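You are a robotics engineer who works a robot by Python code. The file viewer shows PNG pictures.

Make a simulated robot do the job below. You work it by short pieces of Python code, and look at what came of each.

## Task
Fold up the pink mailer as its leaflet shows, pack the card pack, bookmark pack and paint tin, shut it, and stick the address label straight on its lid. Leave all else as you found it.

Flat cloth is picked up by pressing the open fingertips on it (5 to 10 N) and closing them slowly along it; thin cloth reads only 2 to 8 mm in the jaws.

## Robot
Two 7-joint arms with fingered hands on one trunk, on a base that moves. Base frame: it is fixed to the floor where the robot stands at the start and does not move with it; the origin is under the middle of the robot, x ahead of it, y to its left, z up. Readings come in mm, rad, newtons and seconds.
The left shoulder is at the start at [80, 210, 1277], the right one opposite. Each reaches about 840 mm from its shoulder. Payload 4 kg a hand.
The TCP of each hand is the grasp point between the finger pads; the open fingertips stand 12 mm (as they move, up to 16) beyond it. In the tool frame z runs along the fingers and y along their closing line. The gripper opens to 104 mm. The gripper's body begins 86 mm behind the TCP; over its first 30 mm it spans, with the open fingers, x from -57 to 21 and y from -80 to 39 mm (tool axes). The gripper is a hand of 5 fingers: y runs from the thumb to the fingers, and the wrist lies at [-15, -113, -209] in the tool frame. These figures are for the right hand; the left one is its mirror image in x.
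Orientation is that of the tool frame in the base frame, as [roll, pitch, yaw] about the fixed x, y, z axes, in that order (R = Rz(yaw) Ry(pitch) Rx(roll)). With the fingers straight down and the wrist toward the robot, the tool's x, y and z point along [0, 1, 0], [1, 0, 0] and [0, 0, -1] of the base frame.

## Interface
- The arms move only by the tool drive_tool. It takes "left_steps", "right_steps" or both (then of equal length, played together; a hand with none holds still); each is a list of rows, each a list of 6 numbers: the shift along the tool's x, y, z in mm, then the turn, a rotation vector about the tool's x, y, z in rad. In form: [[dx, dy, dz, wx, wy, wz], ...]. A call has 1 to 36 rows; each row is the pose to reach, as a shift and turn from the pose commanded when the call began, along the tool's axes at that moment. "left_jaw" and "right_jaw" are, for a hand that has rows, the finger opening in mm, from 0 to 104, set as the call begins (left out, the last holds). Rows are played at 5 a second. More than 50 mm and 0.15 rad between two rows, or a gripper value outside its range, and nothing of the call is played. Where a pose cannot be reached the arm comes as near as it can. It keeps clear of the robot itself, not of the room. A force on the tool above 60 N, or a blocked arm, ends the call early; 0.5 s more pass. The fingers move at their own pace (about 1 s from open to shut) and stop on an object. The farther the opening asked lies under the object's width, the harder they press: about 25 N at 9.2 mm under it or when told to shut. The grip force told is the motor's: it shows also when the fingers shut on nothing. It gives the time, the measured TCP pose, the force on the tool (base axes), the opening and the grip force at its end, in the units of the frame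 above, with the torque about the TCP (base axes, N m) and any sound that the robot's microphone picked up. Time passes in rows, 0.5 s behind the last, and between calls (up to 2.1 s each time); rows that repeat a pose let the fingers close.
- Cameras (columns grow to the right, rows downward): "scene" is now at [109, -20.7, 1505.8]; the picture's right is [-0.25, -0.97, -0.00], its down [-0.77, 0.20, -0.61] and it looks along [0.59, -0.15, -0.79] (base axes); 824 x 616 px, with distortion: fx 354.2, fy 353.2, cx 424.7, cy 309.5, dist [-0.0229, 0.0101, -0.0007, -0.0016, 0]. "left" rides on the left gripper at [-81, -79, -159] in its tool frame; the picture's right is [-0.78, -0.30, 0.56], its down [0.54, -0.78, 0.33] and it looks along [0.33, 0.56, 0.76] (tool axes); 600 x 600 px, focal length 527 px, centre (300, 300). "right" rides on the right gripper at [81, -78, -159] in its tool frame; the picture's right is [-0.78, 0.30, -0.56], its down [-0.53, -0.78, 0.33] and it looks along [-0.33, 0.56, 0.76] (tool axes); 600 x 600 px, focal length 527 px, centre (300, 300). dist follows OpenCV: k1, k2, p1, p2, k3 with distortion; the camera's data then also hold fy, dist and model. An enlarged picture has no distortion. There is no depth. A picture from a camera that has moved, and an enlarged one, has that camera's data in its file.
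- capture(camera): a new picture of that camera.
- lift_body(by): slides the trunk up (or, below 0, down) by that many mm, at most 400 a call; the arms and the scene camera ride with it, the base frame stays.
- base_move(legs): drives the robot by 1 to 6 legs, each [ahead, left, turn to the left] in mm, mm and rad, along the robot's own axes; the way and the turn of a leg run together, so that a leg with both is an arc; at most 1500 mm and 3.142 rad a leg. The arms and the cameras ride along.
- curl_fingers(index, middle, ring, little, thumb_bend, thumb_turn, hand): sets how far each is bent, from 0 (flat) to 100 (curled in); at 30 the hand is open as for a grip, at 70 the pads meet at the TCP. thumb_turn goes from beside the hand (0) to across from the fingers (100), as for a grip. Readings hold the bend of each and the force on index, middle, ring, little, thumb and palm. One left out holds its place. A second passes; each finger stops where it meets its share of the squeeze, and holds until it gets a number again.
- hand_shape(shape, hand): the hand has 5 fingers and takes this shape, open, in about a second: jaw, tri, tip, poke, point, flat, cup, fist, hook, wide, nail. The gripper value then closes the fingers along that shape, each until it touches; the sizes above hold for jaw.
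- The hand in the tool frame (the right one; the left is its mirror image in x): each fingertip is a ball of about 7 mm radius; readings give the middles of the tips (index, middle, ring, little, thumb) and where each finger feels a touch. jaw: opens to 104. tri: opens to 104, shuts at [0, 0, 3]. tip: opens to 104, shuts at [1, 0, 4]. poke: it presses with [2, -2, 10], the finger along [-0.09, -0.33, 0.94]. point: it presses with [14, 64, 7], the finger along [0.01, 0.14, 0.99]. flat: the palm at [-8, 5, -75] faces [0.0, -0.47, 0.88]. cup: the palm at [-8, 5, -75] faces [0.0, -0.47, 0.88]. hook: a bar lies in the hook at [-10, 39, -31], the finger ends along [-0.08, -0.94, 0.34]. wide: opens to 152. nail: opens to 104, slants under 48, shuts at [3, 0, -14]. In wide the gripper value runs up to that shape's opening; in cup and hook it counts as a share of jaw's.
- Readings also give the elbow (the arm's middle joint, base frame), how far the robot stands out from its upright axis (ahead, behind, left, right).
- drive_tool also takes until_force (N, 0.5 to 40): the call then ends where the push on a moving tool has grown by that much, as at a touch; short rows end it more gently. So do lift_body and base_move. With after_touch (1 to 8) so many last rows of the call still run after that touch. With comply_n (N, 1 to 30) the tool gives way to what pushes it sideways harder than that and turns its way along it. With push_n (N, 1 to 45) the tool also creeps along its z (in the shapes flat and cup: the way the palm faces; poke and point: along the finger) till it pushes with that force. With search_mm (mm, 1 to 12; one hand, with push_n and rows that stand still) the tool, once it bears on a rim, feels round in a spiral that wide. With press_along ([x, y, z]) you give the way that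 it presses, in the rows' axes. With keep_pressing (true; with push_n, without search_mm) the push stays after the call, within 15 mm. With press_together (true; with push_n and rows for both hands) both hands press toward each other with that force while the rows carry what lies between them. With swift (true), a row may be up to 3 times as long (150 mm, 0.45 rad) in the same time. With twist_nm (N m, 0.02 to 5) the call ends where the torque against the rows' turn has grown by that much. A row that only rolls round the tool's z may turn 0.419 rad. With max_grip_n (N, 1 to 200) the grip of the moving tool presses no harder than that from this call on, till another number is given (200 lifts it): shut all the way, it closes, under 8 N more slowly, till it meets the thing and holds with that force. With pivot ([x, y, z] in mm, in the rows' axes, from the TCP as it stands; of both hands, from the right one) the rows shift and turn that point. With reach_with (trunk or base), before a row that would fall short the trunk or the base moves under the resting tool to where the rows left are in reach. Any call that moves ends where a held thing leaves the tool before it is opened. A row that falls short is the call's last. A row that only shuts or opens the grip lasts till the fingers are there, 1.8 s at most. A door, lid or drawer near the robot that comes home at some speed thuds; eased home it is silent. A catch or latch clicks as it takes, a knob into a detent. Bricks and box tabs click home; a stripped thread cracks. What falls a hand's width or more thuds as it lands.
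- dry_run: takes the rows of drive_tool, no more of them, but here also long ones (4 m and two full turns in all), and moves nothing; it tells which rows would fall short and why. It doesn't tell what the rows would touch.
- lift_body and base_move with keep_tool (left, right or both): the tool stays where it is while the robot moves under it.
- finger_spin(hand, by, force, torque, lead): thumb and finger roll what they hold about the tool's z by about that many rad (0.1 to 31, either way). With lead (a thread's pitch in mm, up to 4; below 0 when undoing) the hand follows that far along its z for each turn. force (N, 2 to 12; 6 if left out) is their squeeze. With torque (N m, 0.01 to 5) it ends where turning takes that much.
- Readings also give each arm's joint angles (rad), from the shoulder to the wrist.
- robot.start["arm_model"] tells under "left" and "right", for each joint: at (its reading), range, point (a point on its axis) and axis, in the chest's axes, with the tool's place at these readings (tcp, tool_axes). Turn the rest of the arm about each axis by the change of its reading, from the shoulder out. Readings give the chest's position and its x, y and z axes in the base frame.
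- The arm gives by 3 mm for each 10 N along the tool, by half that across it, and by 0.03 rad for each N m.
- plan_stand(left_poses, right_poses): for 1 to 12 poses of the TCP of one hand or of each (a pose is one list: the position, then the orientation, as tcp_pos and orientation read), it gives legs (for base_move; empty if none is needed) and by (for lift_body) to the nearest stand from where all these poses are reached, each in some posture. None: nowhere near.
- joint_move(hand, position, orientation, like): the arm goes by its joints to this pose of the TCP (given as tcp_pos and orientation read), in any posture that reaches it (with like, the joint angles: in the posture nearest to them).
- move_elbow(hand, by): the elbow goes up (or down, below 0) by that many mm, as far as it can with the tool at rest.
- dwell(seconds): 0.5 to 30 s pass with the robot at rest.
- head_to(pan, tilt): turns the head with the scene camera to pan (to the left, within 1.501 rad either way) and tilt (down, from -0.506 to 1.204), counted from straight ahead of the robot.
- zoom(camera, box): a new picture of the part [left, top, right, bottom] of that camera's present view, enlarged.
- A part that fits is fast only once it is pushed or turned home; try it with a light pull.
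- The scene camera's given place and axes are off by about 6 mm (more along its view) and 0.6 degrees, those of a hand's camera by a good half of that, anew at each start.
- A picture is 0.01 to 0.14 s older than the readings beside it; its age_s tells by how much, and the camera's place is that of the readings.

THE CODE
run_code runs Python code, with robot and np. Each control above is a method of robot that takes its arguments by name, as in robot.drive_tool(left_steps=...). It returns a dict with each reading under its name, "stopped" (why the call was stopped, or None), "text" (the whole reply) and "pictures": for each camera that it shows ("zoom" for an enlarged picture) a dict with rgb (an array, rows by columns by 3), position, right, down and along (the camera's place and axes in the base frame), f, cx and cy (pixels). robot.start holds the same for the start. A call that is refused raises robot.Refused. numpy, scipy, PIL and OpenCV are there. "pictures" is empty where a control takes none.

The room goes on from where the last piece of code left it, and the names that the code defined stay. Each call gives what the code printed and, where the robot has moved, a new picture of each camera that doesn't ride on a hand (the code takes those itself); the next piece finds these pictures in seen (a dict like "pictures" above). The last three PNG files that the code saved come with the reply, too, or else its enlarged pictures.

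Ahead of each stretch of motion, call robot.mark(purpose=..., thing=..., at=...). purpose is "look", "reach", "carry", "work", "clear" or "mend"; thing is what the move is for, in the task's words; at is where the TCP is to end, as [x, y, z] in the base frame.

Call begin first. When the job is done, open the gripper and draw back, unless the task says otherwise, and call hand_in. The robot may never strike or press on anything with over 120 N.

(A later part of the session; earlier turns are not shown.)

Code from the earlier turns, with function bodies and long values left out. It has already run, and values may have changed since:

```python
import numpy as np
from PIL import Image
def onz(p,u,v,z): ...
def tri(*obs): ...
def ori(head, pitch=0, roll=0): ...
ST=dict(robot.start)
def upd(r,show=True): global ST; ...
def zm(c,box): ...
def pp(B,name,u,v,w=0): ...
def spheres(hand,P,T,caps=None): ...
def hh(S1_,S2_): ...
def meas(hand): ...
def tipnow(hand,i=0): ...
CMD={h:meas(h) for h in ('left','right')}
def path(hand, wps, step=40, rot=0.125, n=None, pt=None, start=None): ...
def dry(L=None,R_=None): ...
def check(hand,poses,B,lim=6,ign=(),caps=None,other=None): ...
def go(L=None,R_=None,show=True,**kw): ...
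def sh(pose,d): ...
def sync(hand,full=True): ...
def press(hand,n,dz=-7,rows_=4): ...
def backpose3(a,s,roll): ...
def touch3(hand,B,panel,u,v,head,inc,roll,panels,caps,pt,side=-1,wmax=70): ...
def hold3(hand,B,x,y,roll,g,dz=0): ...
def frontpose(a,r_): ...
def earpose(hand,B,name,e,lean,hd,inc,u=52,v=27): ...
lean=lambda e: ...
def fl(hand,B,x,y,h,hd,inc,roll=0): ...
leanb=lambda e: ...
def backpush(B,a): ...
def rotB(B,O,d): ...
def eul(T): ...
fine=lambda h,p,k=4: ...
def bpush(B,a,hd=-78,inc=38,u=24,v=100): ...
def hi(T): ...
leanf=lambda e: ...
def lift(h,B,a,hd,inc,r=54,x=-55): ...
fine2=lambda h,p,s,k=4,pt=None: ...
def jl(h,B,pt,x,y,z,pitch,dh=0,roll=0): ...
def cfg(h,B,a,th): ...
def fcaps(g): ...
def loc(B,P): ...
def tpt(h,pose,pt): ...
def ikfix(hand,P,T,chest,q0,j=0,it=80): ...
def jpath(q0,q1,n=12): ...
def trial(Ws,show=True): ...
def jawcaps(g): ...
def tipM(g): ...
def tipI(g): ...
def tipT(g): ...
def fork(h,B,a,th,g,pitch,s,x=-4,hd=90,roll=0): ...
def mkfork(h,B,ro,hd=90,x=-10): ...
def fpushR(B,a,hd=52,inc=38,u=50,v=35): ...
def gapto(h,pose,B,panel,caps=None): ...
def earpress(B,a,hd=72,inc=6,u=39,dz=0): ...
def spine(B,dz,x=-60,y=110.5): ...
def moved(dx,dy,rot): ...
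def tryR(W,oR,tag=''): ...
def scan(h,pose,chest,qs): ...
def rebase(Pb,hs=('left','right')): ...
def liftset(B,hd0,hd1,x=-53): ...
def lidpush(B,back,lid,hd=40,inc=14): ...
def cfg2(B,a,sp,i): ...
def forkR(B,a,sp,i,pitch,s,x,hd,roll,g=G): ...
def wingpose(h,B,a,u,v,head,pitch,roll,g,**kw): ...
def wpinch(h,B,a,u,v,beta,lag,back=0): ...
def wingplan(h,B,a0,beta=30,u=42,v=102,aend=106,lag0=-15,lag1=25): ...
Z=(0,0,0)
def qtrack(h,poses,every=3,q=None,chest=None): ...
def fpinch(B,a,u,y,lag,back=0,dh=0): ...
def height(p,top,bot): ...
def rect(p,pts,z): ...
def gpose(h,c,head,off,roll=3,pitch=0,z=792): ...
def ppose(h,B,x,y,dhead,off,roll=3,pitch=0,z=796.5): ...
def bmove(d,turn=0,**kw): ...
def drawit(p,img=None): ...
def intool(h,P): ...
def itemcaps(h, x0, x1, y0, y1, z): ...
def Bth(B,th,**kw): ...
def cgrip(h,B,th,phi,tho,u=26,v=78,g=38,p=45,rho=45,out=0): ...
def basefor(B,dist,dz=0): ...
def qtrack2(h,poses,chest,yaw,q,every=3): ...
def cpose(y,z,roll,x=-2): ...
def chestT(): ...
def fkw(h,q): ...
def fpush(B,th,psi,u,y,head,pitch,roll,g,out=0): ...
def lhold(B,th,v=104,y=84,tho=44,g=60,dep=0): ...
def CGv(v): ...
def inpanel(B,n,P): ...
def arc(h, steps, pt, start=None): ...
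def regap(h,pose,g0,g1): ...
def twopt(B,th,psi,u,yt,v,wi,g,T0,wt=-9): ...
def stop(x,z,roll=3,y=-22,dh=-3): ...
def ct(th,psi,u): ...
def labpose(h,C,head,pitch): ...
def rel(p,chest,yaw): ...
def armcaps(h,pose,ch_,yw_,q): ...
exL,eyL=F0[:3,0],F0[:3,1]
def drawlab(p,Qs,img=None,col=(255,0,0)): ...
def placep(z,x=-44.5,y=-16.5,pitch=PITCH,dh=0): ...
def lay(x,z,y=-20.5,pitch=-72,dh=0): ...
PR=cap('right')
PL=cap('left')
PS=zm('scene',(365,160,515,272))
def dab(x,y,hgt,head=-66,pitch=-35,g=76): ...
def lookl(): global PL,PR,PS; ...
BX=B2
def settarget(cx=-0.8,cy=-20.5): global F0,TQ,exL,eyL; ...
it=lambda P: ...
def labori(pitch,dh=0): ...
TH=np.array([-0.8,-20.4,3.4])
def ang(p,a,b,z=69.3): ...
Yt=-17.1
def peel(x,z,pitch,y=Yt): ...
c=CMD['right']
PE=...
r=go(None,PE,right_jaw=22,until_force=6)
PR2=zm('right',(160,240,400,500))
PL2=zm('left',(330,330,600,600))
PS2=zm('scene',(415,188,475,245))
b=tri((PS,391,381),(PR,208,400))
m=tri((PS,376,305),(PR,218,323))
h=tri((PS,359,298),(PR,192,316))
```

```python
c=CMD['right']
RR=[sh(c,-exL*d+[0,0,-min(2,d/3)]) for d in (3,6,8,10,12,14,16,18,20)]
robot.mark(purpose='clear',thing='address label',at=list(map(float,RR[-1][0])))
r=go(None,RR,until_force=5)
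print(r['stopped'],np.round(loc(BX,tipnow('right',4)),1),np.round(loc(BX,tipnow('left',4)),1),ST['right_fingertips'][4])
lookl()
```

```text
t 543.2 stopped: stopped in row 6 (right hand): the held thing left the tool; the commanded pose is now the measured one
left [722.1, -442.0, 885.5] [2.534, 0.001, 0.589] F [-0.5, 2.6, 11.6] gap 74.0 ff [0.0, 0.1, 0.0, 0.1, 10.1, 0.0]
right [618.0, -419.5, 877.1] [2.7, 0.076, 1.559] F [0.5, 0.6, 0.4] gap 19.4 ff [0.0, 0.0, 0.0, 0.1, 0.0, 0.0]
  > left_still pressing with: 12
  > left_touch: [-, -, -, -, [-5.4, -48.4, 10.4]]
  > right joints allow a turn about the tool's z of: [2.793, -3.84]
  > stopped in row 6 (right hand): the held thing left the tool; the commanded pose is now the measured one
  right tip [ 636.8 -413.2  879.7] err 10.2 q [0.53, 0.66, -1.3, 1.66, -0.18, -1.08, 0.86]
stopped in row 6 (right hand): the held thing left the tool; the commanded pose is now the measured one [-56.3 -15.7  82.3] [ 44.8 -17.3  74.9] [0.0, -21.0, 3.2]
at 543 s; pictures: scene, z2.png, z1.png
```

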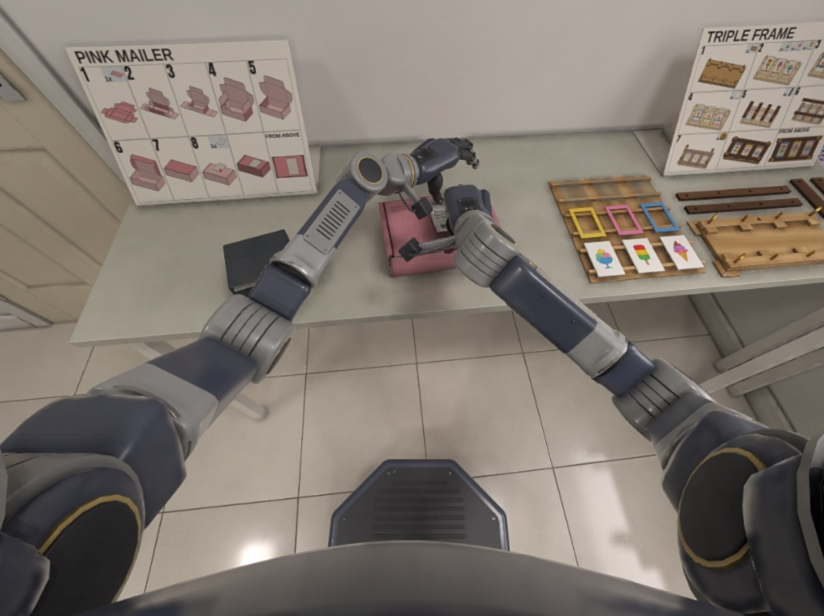

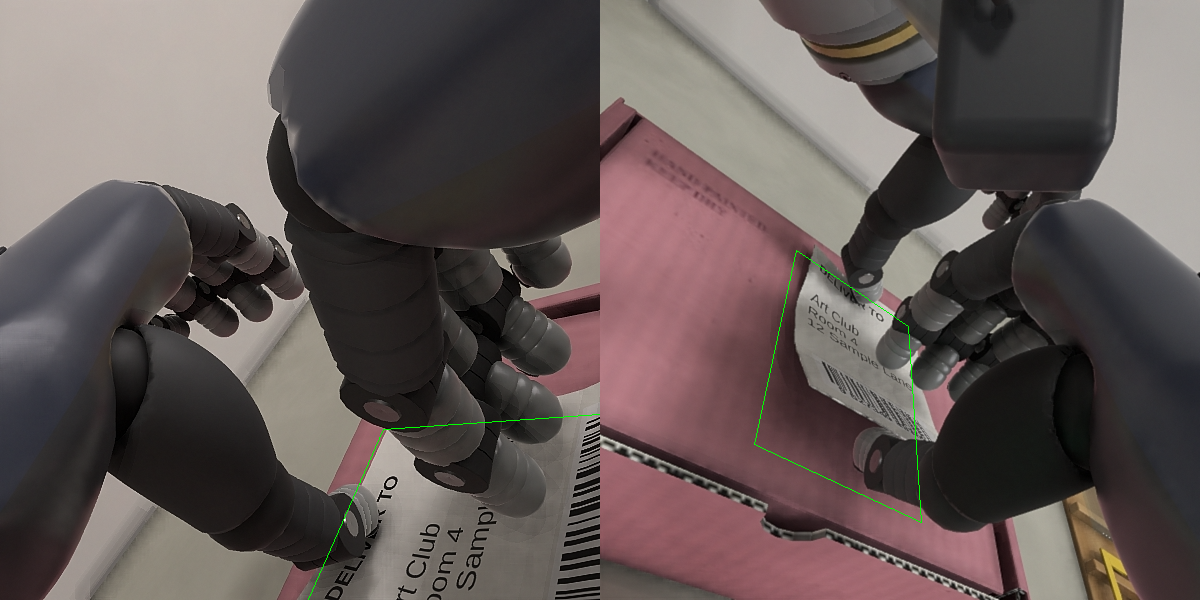

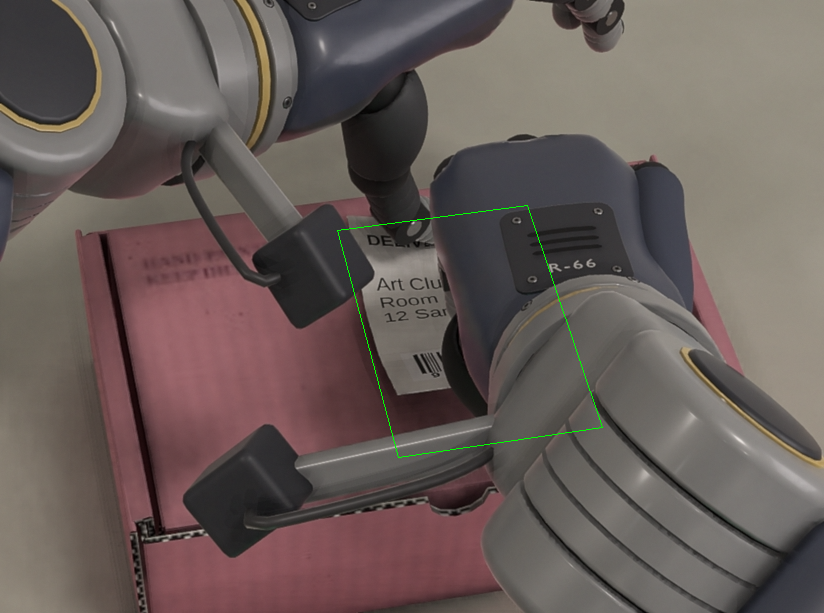

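```python
PR2=zm('right',(160,230,400,490)); Image.fromarray(PR2['rgb']).save('z1.png')
PL2=zm('left',(300,300,600,600)); Image.fromarray(PL2['rgb']).save('z2.png')
PS2=zm('scene',(415,188,475,245)); Image.fromarray(PS2['rgb']).save('z3.png')
b=tri((PS,398,395),(PR,208,387)); m=tri((PS,372,340),(PR,196,340)); h=tri((PS,347,216),(PR,215,246))
for n,x in (('NL',b),('ML',m),('FL',h)): print(n,np.round(loc(BX,x[0]),1),x[1])
```

```text
NL [-54.8  18.2  96.2] [0.4, 0.4]
ML [-17.5  17.7  82.1] [2.2, 2.2]
FL [51.5 14.2 79.7] [0.5, 0.5]
at 543 s; pictures: z1.png, z2.png, z3.png
```

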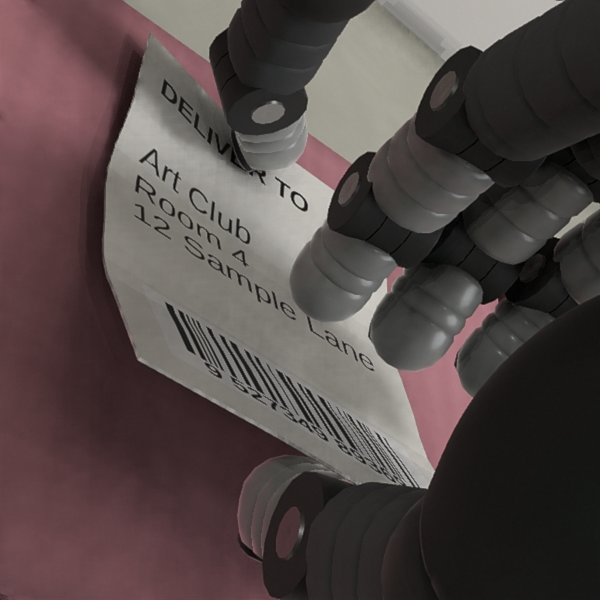

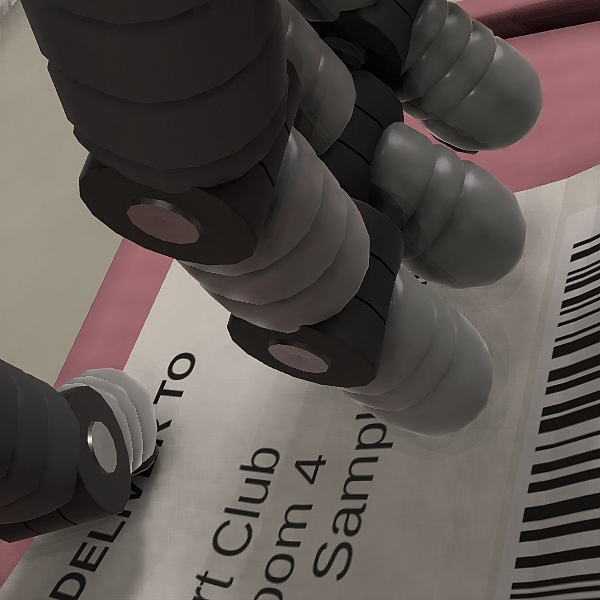

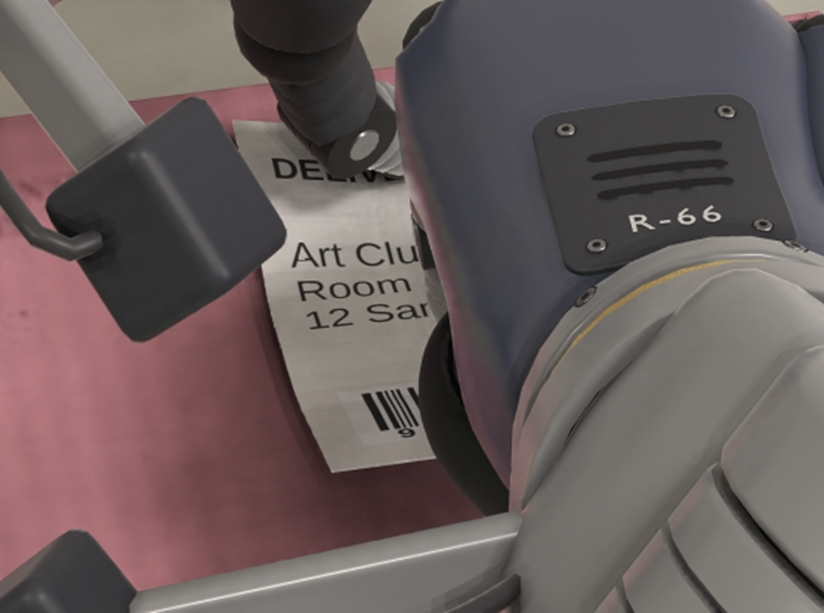

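```python
CMD['right']=meas('right'); sync('right'); c=CMD['right']
RR=[sh(c,-exL*d+[0,0,-min(1,d/3)]) for d in (2,4,6,8,10,12,14)]
robot.mark(purpose='clear',thing='address label',at=list(map(float,RR[-1][0])))
r=go(None,RR,until_force=5)
print(r['stopped'],np.round(loc(BX,tipnow('right',4)),1),np.round(loc(BX,tipnow('left',4)),1),ST['right_fingertips'][4])
lookl()
```

```text
sync right [ 0.8 -0.9  0.7] 0.003
t 545.3 stopped: None
left [721.3, -442.6, 887.8] [2.534, 0.001, 0.591] F [-2.2, 0.8, 14.5] gap 76.1 ff [0.0, 0.1, 0.0, 0.0, 13.2, 0.0]
right [603.3, -422.0, 876.1] [2.7, 0.076, 1.559] F [-0.2, 1.0, 0.4] gap 20.1 ff [0.0, 0.0, 0.0, 0.0, 0.0, 0.0]
  > left_still pressing with: 12
  > left_touch: [-, -, -, -, [-3.5, -48.4, 12.3]]
  > right joints allow a turn about the tool's z of: [2.967, -3.84]
  right tip [ 622.1 -415.7  878.7] err 1.8 q [0.58, 0.62, -1.32, 1.71, -0.2, -1.08, 0.84]
None [-69.3 -16.8  82.4] [ 46.2 -19.8  77.1] [0.2, -18.8, 3.0]
at 545 s; pictures: scene, z2.png, z1.png
```

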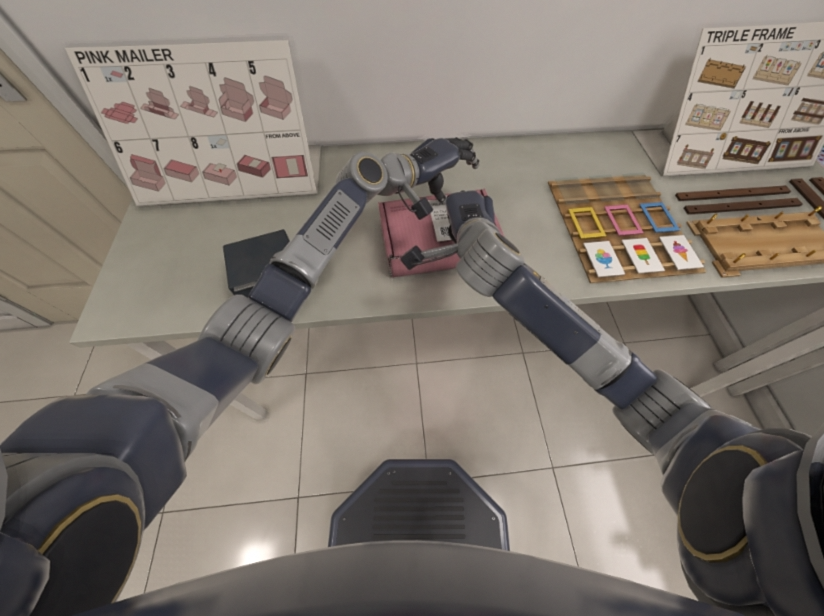

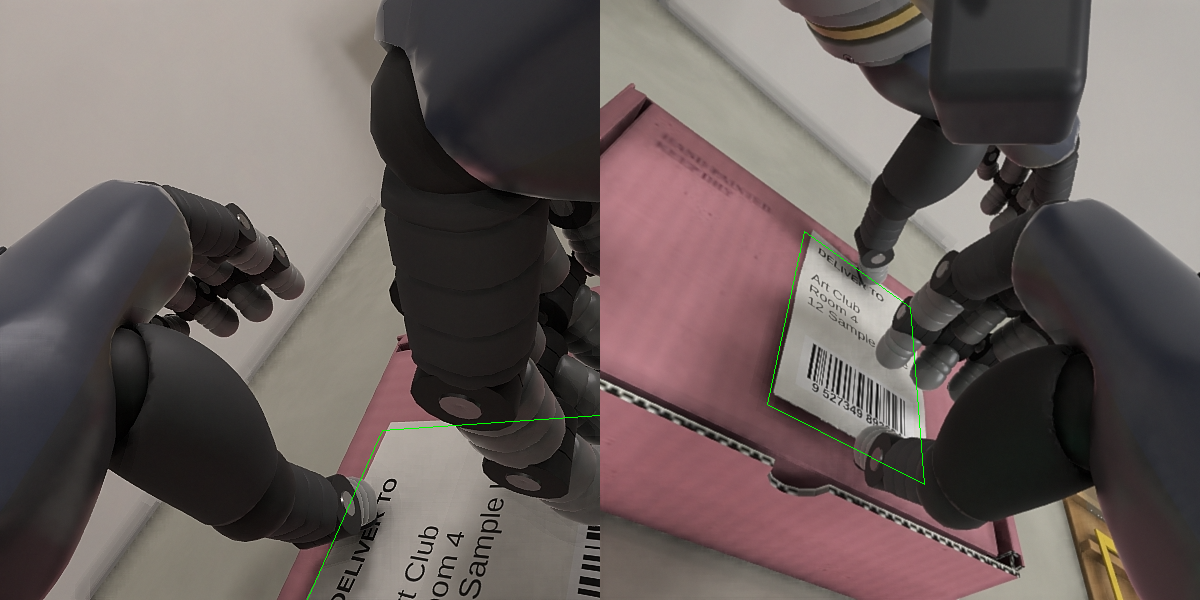

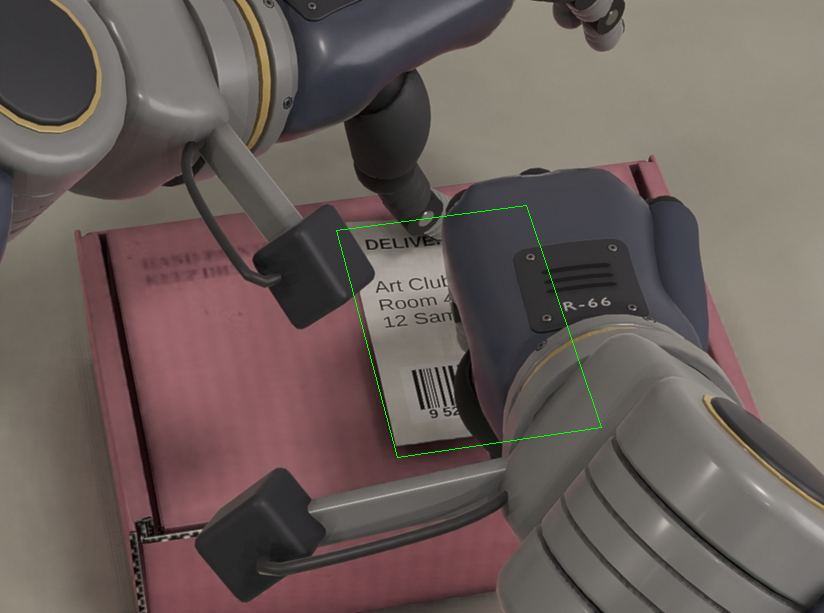

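```python
PR2=zm('right',(140,215,400,475)); Image.fromarray(PR2['rgb']).save('z1.png')
PL2=zm('left',(300,300,600,600)); Image.fromarray(PL2['rgb']).save('z2.png')
PS2=zm('scene',(412,190,482,250)); Image.fromarray(PS2['rgb']).save('z3.png')
b=tri((PS,394,446),(PR,175,398)); h=tri((PS,346,223),(PR,212,232))
for n,x in (('NL',b),('FL',h)): print(n,np.round(loc(BX,x[0]),1),x[1])
```

```text
NL [-60.5  19.1  74.6] [0.8, 0.8]
FL [58.7 13.3 69.9] [0.1, 0.1]
at 545 s; pictures: z1.png, z2.png, z3.png
```

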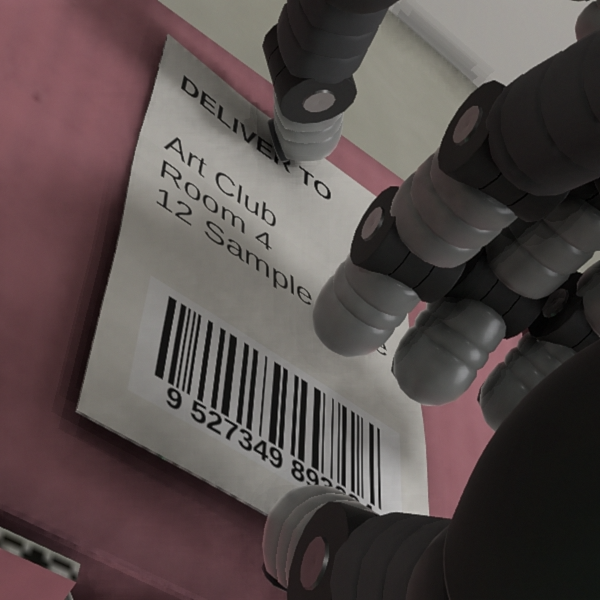

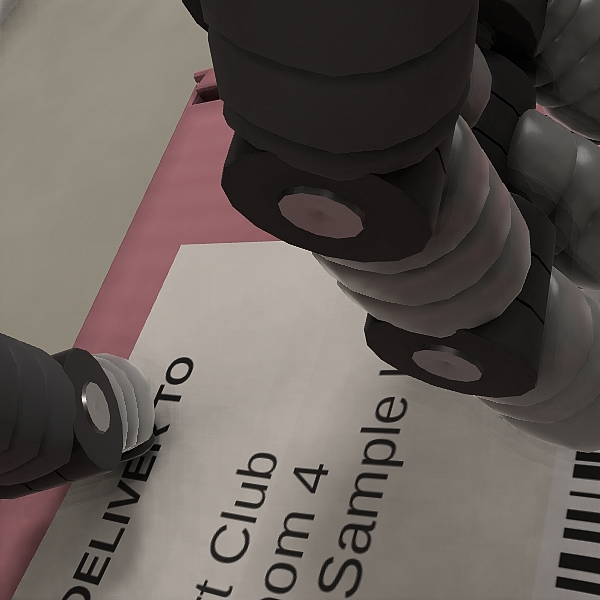

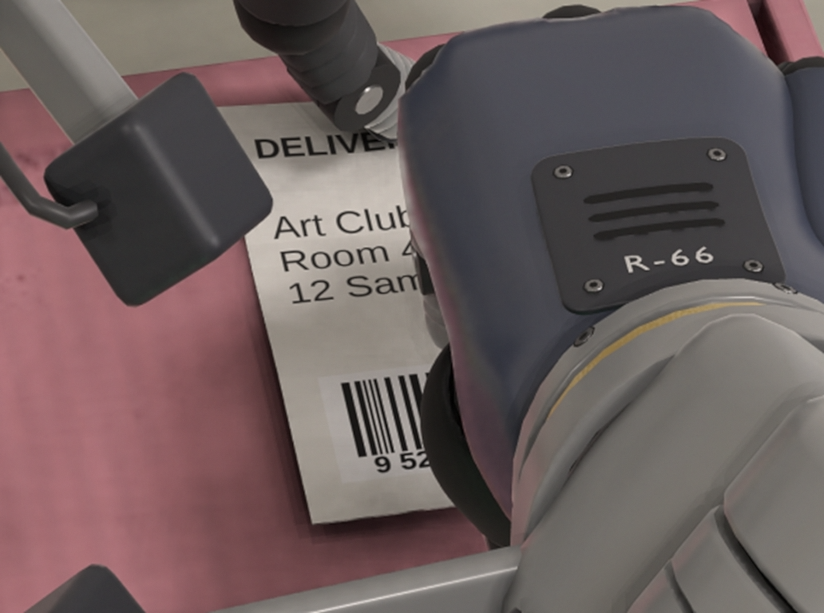

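```python
A=zm('scene',(420,192,450,214)); B_=zm('scene',(425,225,455,247)); C=zm('scene',(372,190,452,265)); D=zm('right',(0,60,440,600))
Image.fromarray(np.vstack([A['rgb'],B_['rgb']])).save('z1.png'); Image.fromarray(C['rgb']).save('z2.png'); Image.fromarray(D['rgb']).save('z3.png')
print(A['rgb'].shape,C['rgb'].shape,D['rgb'].shape,[np.round(loc(BX,p['position'])) for p in (A,D,PL)])
```

```text
(613, 824, 3) (613, 824, 3) (600, 600, 3) [array([-505.,  134.,  601.]), array([-182.,   84.,  197.]), array([-84.,  50., 189.])]
at 545 s; pictures: z1.png, z2.png, z3.png
```

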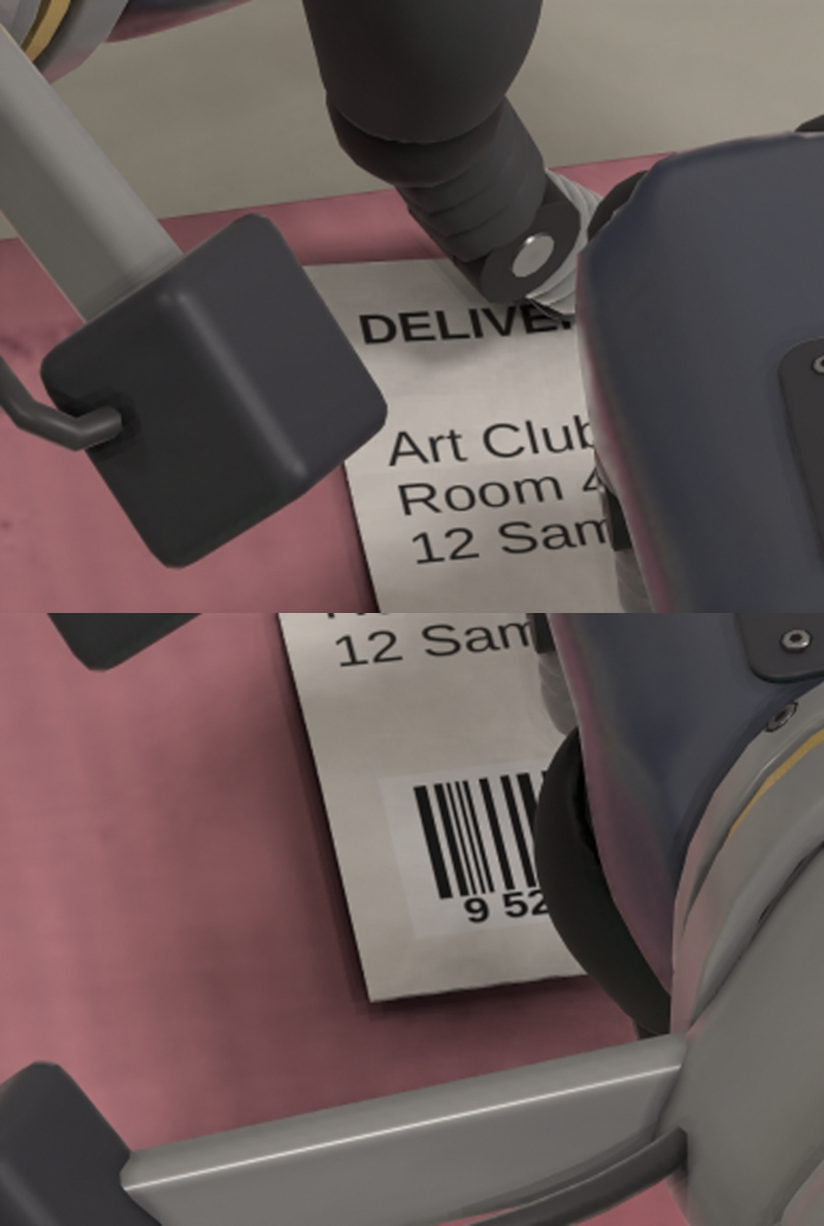

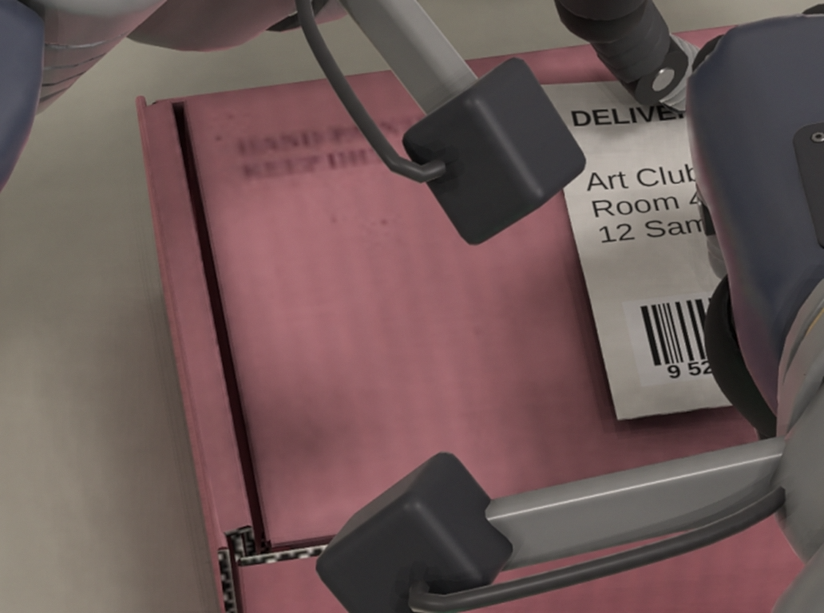

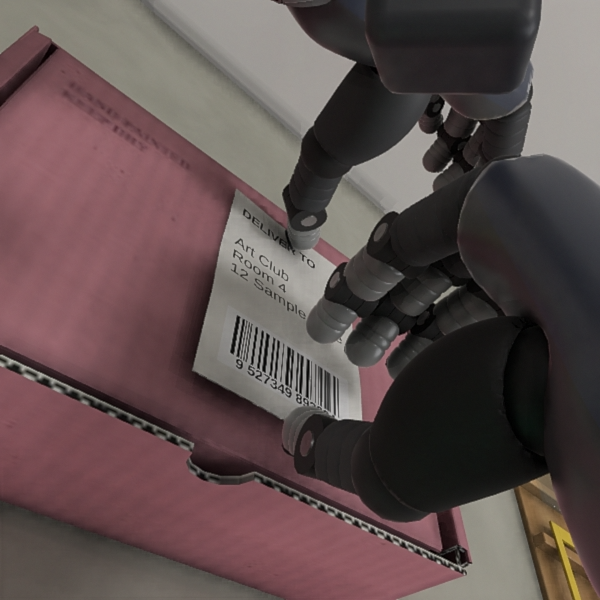

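```python
L=lambda p,u,v,z: np.round(loc(BX,onz(p,u,v,783+z)),1)
print('lid left edge',L(C,186,102,69.1),L(C,268,545,66.6))
for z in (68,72,76): print(z,'scene: mid',L(A,344,460,z),'mid2',L(B_,279,0,z),'NL',L(B_,369,388,z),'near',L(B_,586,361,z),'| right: FL',L(PR2,168,35,z),'NL',L(PR2,77,411,z),'near',L(PR2,268,516,z),'right',L(PR2,428,512,z),L(PR2,410,320,z),'| left FR',L(PL2,181,244,z),L(PL2,283,240,z))
print('right cam lid: BL',L(D,57,47,69.1),'FR',L(D,440,543,66.6))
```

```text
lid left edge [ 70.6 105.1  69.1] [-75.3 105.6  66.6]
68 scene: mid [23.9 14.8 68. ] mid2 [14.5 15.1 68. ] NL [-54.   17.3  68. ] near [-54.7 -11.   68. ] | right: FL [64.7 12.  68. ] NL [-53.4  16.6  68. ] near [-54.3 -21.4  68. ] right [-33.7 -61.3  68. ] [ 20.3 -61.8  68. ] | left FR [ 54.8 -63.1  68. ] [ 30.5 -61.7  68. ]
72 scene: mid [19.9 15.7 72. ] mid2 [10.6 16.  72. ] NL [-57.4  18.2  72. ] near [-58.1  -9.9  72. ] | right: FL [57.  14.2 72. ] NL [-57.4  18.7  72. ] near [-58.2 -18.2  72. ] right [-38.3 -56.8  72. ] [ 14.  -57.3  72. ] | left FR [ 50.3 -59.3  72. ] [ 26.7 -58.   72. ]
76 scene: mid [15.9 16.6 76. ] mid2 [ 6.7 16.9 76. ] NL [-60.8  19.1  76. ] near [-61.5  -8.8  76. ] | right: FL [49.4 16.5 76. ] NL [-61.4  20.8  76. ] near [-62.2 -14.9  76. ] right [-42.9 -52.3  76. ] [  7.7 -52.7  76. ] | left FR [ 45.7 -55.6  76. ] [ 23.  -54.3  76. ]
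right cam lid: BL [ 71.9 106.7  69.1] FR [ -71.6 -100.7   66.6]
at 545 s; pictures: none, as the robot has not moved
```

```python
Tw=ori(BX['yaw']-1.8,-35,0)
Hv=(pp(BX,'floor',-57,-30,106),Tw)
RR=path('right',[Hv],n=3,pt=Z)
check('right',RR,BX,lim=10,caps=jawcaps(20),other=meas('left')+(jawcaps(76),))
print(hh(spheres('right',*Hv,jawcaps(92)),spheres('left',*meas('left'),jawcaps(76))))
robot.mark(purpose='reach',thing='address label',at=list(map(float,Hv[0])))
r=go(None,RR,max_grip_n=30)
if not r['stopped']:
    r=upd(robot.curl_fingers(index=35,middle=35,ring=40,little=20,thumb_bend=10,thumb_turn=0,hand='right'))
    print(ST['right_fingertips'],ST['right_bend'])
    for i in range(5): print(np.round(loc(BX,tipnow('right',i)),1))
lookl()
```

```text
right 3 rows; near: {} ('other hand', (27, 'palm', 'cam', 0))
(25, 'tip', 'thumb')
t 546.4 stopped: None
left [720.4, -444.4, 887.4] [2.532, 0.001, 0.592] F [1.0, -0.4, 12.0] gap 76.0 ff [0.0, 0.1, 0.0, 0.1, 12.2, 0.1]
right [600.9, -435.5, 887.3] [2.529, -0.003, 1.628] F [-0.4, -0.2, -0.4] gap 20.1 ff [0.0, 0.1, 0.0, 0.1, 0.0, 0.0]
  > left_still pressing with: 12
  > left_touch: [-, -, -, -, [-4.2, -48.8, 10.6]]
  > right joints allow a turn about the tool's z of: [3.665, -1.571]
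  right tip [ 618.4 -428.2  893.5] err 2.0 q [0.85, 0.49, -1.44, 1.78, -0.28, -0.77, 0.81]
t 547.7 stopped: None
left [720.7, -442.3, 886.3] [2.535, -0.002, 0.593] F [0.5, 1.4, 9.8] gap 74.0 ff [0.0, 0.0, 0.0, 0.0, 10.1, 0.0]
right [601.3, -434.7, 888.0] [2.53, -0.002, 1.626] F [-0.2, -0.5, -0.1] gap 116.4 ff [0.0, 0.0, 0.1, 0.1, 0.0, 0.1]
  > left_mean force: [-0.07, 0.9, 10.66]
  > left_still pressing with: 12
  > left_touch: [-, -, -, -, [-5.2, -47.4, 9.9]]
  > right_mean force: [-0.04, -0.1, 0.17]
[[5.6, 51.9, 3.8], [-10.6, 52.9, 3.7], [-26.6, 47.7, -0.1], [-45.6, 60.1, -21.8], [42.2, -73.1, -11.4]] [35.0, 35.0, 40.0, 27.0, 19.0, 69.0]
[-11.8 -26.1 131.7]
[-11.6 -42.3 132.3]
[-18.5 -58.1 132.4]
[-21.4 -77.1 157.3]
[-121.7   14.1   72.4]
at 548 s; pictures: scene, z2.png, z1.png
```

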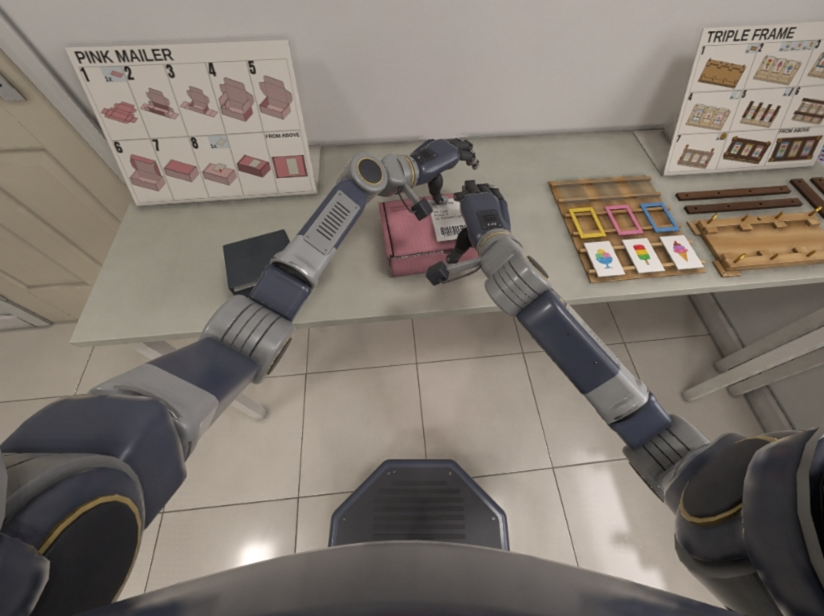

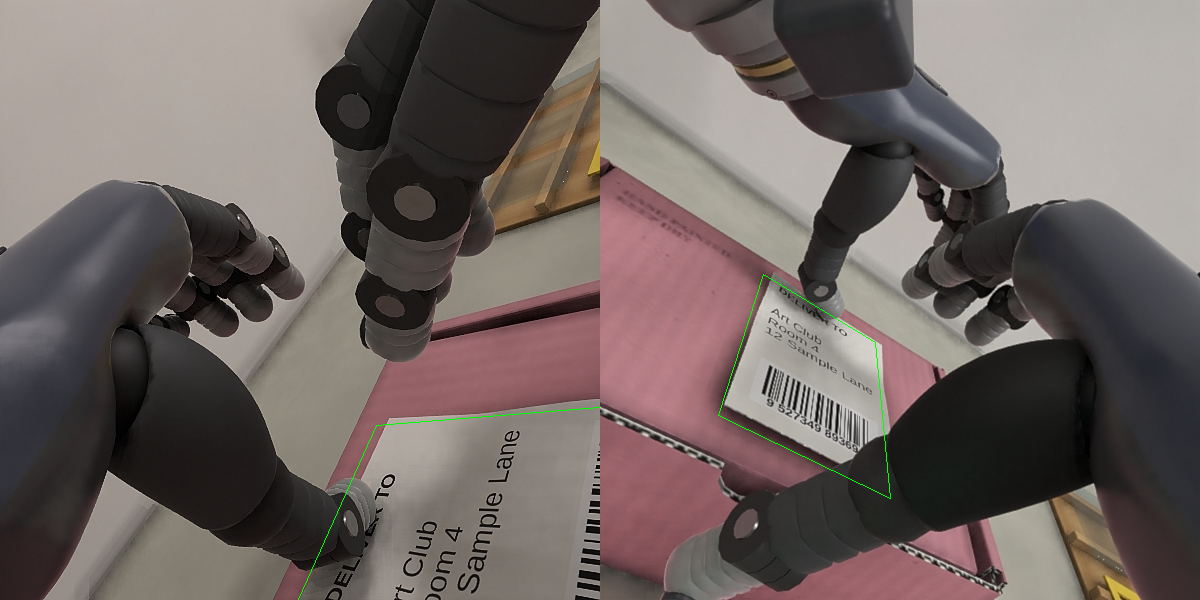

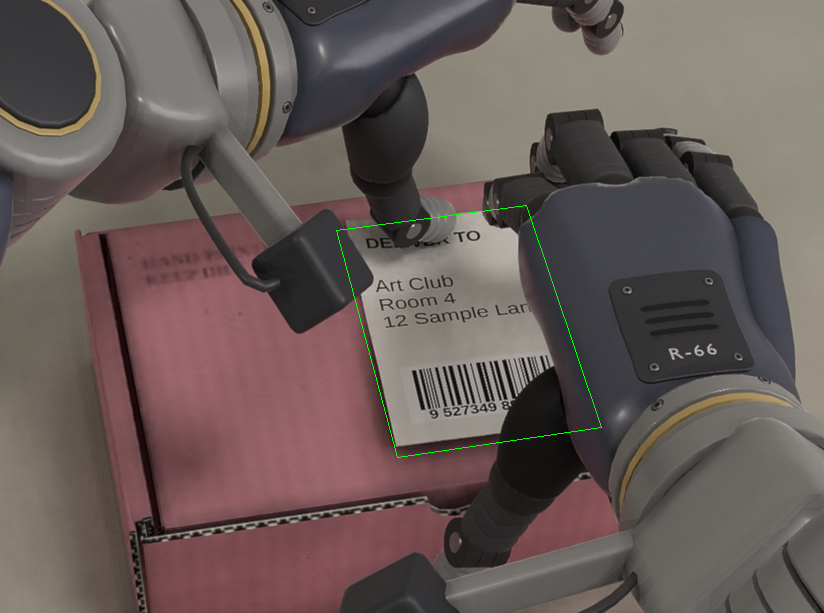

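```python
r=robot.capture(camera='right'); print(r['text'][:1500])
Image.fromarray(r['pictures']['right']['rgb']).save('z1.png')
```

```text
taken
at 548 s; pictures: z1.png
```

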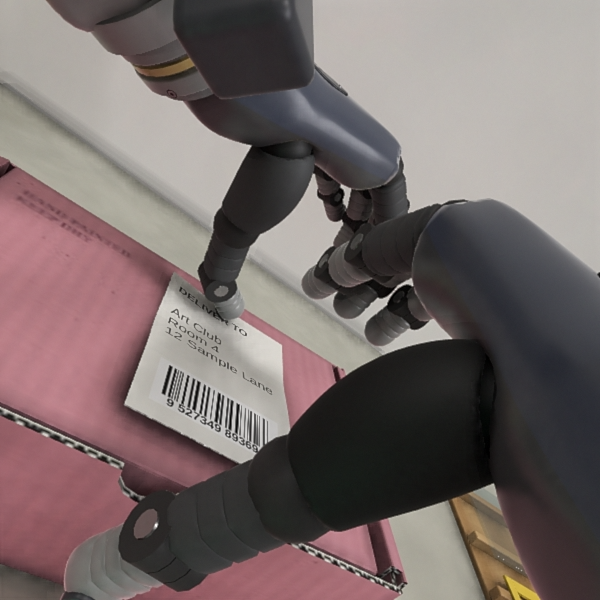

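```python
r=upd(robot.dwell(seconds=1.0))
print(ST['right_fingertips'],ST['right_bend'])
for i in range(5): print(np.round(loc(BX,tipnow('right',i)),1))
lookl()
```

```text
t 548.7 stopped: None
left [720.9, -442.4, 886.4] [2.535, -0.002, 0.593] F [0.7, 1.7, 12.5] gap 74.0 ff [0.0, 0.0, 0.0, 0.0, 12.2, 0.0]
right [601.3, -434.6, 888.0] [2.53, -0.002, 1.626] F [0.3, -0.1, 1.3] gap 128.1 ff [0.1, 0.0, 0.1, 0.0, 0.0, 0.1]
  > left_mean force: [0.49, 1.76, 11.65]
  > left_still pressing with: 12
  > left_touch: [-, -, -, -, [-4.9, -47.2, 9.3]]
  > right_mean force: [0.05, 0.11, -0.19]
[[5.6, 51.9, 3.8], [-10.6, 52.9, 3.7], [-26.6, 47.7, -0.1], [-46.9, 63.7, -24.1], [76.5, -67.1, -31.1]] [35.0, 35.0, 40.0, 20.0, 14.0, 47.0]
[-11.8 -26.  131.7]
[-11.6 -42.2 132.3]
[-18.5 -58.  132.4]
[-19.8 -78.3 161.2]
[-127.    48.6   92.1]
at 549 s; pictures: scene, z2.png, z1.png
```

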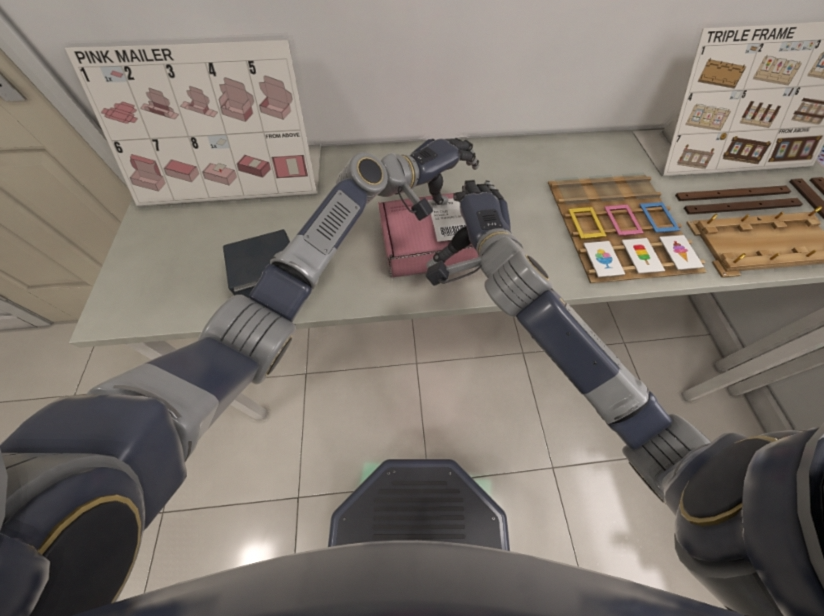

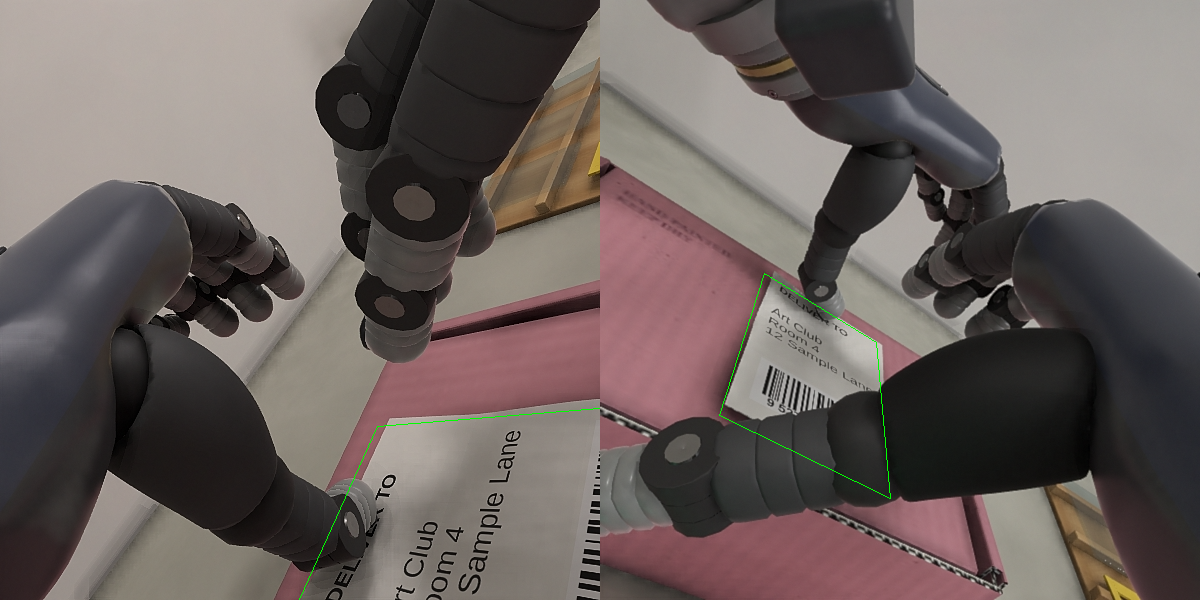

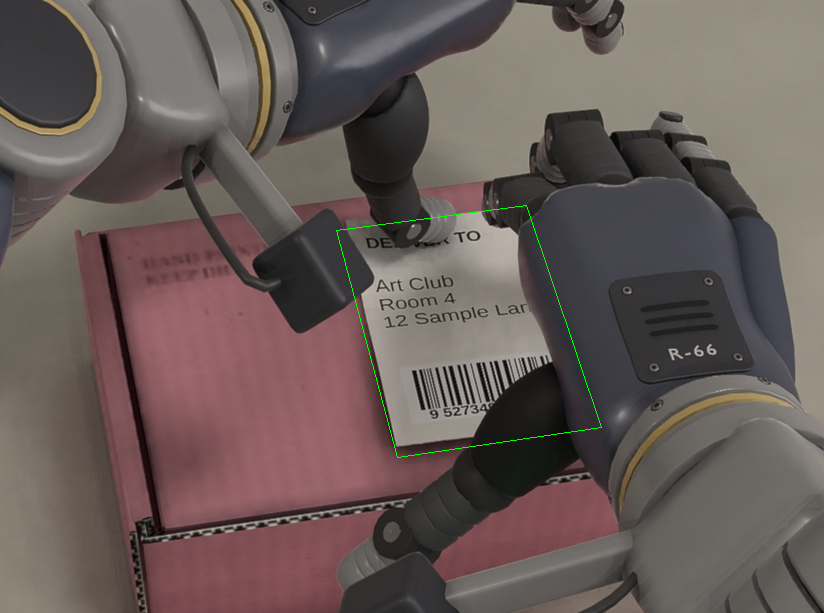

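```python
TI=np.array([5.6,51.9,3.8])
def lidz(x): return 66.6+(x+75)/145*2.5
def wp(x,y,h): return pp(BX,'floor',x,y,lidz(x)+7.2+h)-Tw@TI,Tw
RR=[wp(-10,-25.5,54),wp(-7,-25,49),wp(-2,-24,42),wp(5,-23,33),wp(12,-22,23),wp(18,-21.5,13),wp(21,-21.5,6)]
wcaps=[c for c in jawcaps(90) if c[0] not in ('ttip','thumb')]
check('right',RR,BX,lim=10,caps=wcaps,other=meas('left')+(jawcaps(76),)); dry(None,RR)
robot.mark(purpose='reach',thing='address label',at=list(map(float,RR[-1][0])))
r=go(None,RR,until_force=4)
print(ST['right_fingertips'],ST['right_bend'])
for i in range(5): print(np.round(loc(BX,tipnow('right',i)),1))
lookl()
```

```text
right 7 rows; near: {('tip', 'lid'): (6.0, 6)} ('other hand', (6, 'tip', 'thumb', 5))
every row is in reach
right fingertips at the last pose, as now bent (base frame): [[678.0, -419.0, 863.0], [679.0, -436.0, 864.0], [673.0, -452.0, 864.0], [674.0, -472.0, 893.0], [556.0, -355.0, 824.0]]
t 551.6 stopped: None
left [722.0, -444.4, 885.4] [2.53, -0.001, 0.593] F [2.0, -1.5, 11.1] gap 76.1 ff [0.0, 0.0, 0.0, 0.1, 11.9, 0.0]
right [631.0, -427.8, 836.7] [2.53, -0.002, 1.626] F [0.2, -0.5, 0.1] gap 152.1 ff [0.0, 0.1, 0.0, 0.1, 0.0, 0.0]
  > left_still pressing with: 12
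  > left_touch: [-, -, -, -, [-4.3, -47.9, 9.2]]
  > right joints allow a turn about the tool's z of: [0.698, -5.061]
  right tip [ 675.3 -419.8  863.4] err 2.9 q [0.71, 0.48, -1.36, 1.55, -0.41, -0.63, 0.94]
[[5.6, 51.9, 3.8], [-10.6, 52.9, 3.7], [-26.6, 47.7, -0.1], [-46.9, 63.7, -24.1], [107.6, -43.0, -88.2]] [35.0, 35.0, 40.0, 19.0, 9.0, 0.0]
[ 18.3 -21.8  80.4]
[ 18.6 -38.   81. ]
[ 11.7 -53.8  81.1]
[ 10.3 -74.1 109.9]
[-108.9   84.2  101.4]
at 552 s; pictures: scene, z2.png, z1.png
```

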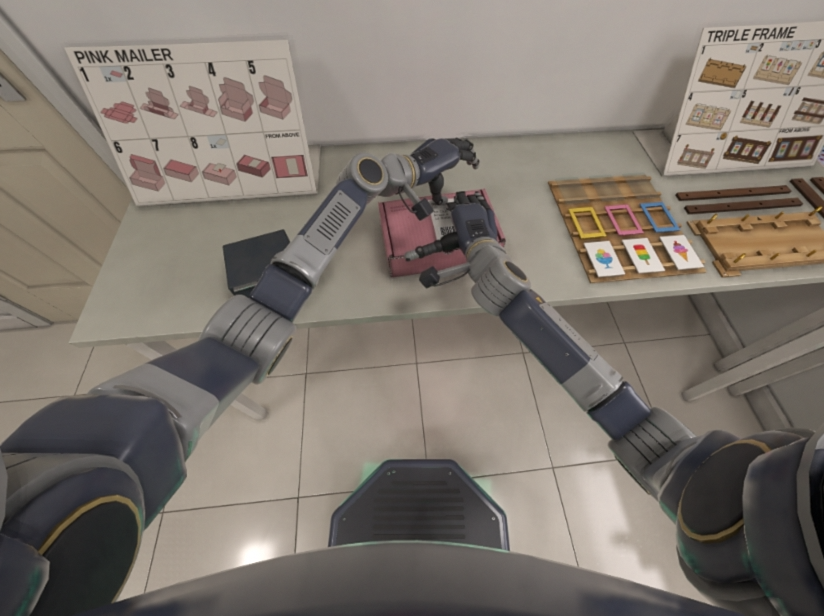

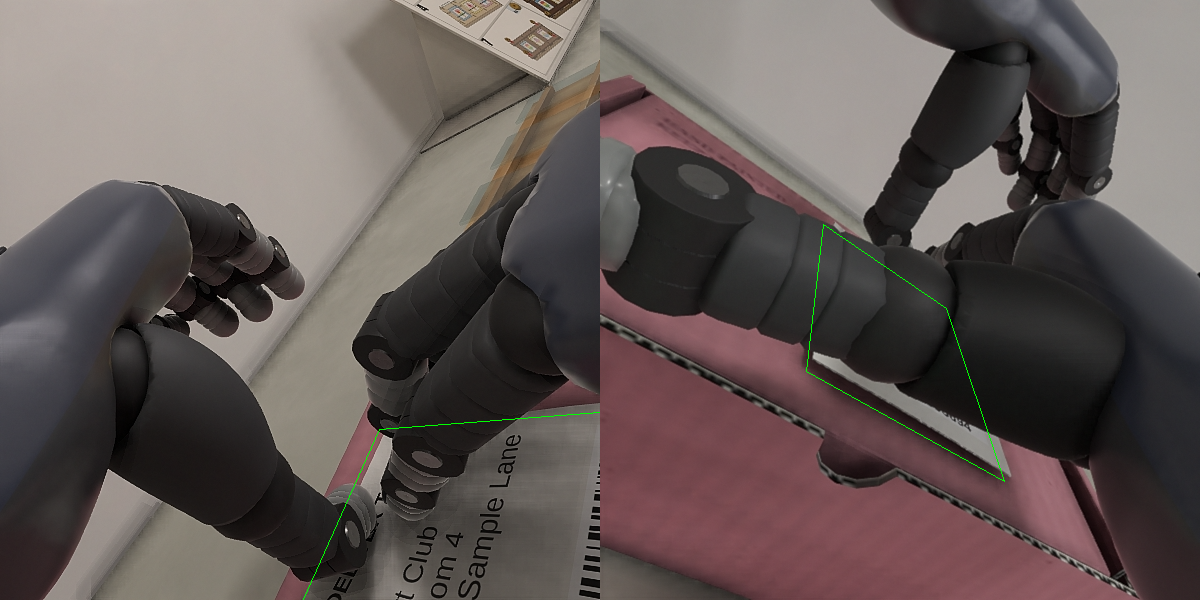

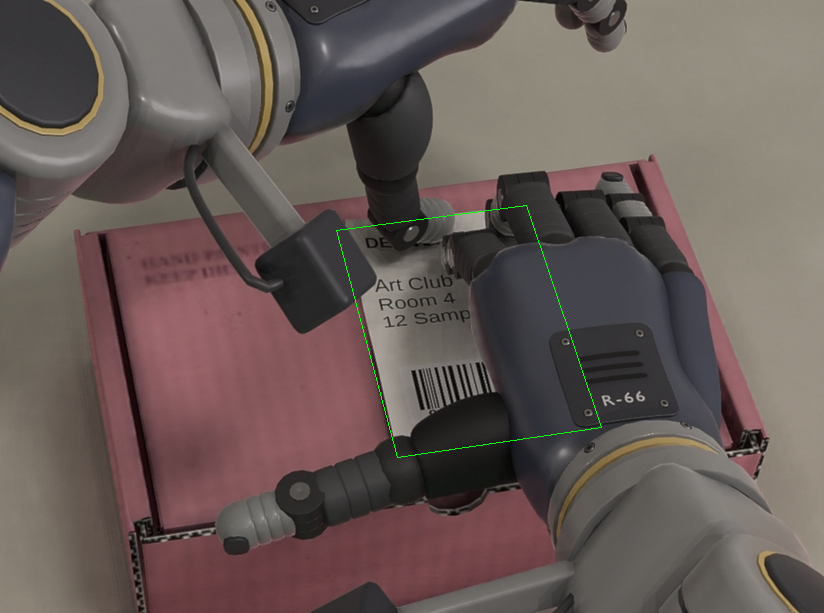

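```python
dn=lambda h:list(map(float,CMD[h][1].T@[0,0,-1]))
RR=[wp(22,-23,0.5),wp(22,-24,-0.5),wp(20,-24,-0.5),wp(11,-23.7,-0.5),wp(-1,-23.3,-0.5),wp(-13,-23,-0.5),wp(-25,-22.6,-0.5),wp(-37,-22.2,-0.5),wp(-48,-21.9,-0.5),wp(-53,-21.8,-0.5),wp(-54,-21.8,-0.5)]
robot.mark(purpose='work',thing='address label',at=list(map(float,RR[-1][0])))
r=go(None,RR,push_n=9,press_along=dn('right'))
print(ST['right_fingertips'],ST['right_bend'])
for i in range(3): print(np.round(loc(BX,tipnow('right',i)),1))
lookl()
```

```text
t 554.3 stopped: None
left [721.3, -445.4, 884.7] [2.528, -0.003, 0.59] F [3.2, -0.3, 11.5] gap 76.1 ff [0.0, 0.0, 0.1, 0.0, 11.2, 0.1]
right [558.4, -436.7, 826.4] [2.511, 0.0, 1.626] F [3.5, -2.2, 10.6] gap 150.4 ff [3.3, 3.2, 4.3, 0.0, 0.0, 0.0]
  > left_still pressing with: 12
  > left_touch: [-, -, -, -, [-4.2, -47.9, 9.7]]
  > right_touch: [[8.0, 49.2, 9.3], [-8.2, 50.8, 11.4], [-26.4, 47.4, 6.7], -, -]
  > right joints allow a turn about the tool's z of: [2.094, -5.585]
  right tip [ 601.4 -425.9  853.2] err 4.5 q [1.42, 0.27, -1.94, 1.76, -0.53, -0.54, 0.83]
[[8.4, 51.0, 4.0], [-8.2, 51.7, 4.1], [-23.5, 46.4, 1.9], [-46.9, 63.7, -24.1], [107.6, -43.0, -88.2]] [36.0, 35.0, 41.0, 19.0, 9.0, 0.0]
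[-55.8 -21.5  70.2]
[-55.7 -38.1  70.6]
[-61.7 -53.2  69.2]
at 554 s; pictures: scene, z2.png, z1.png
```

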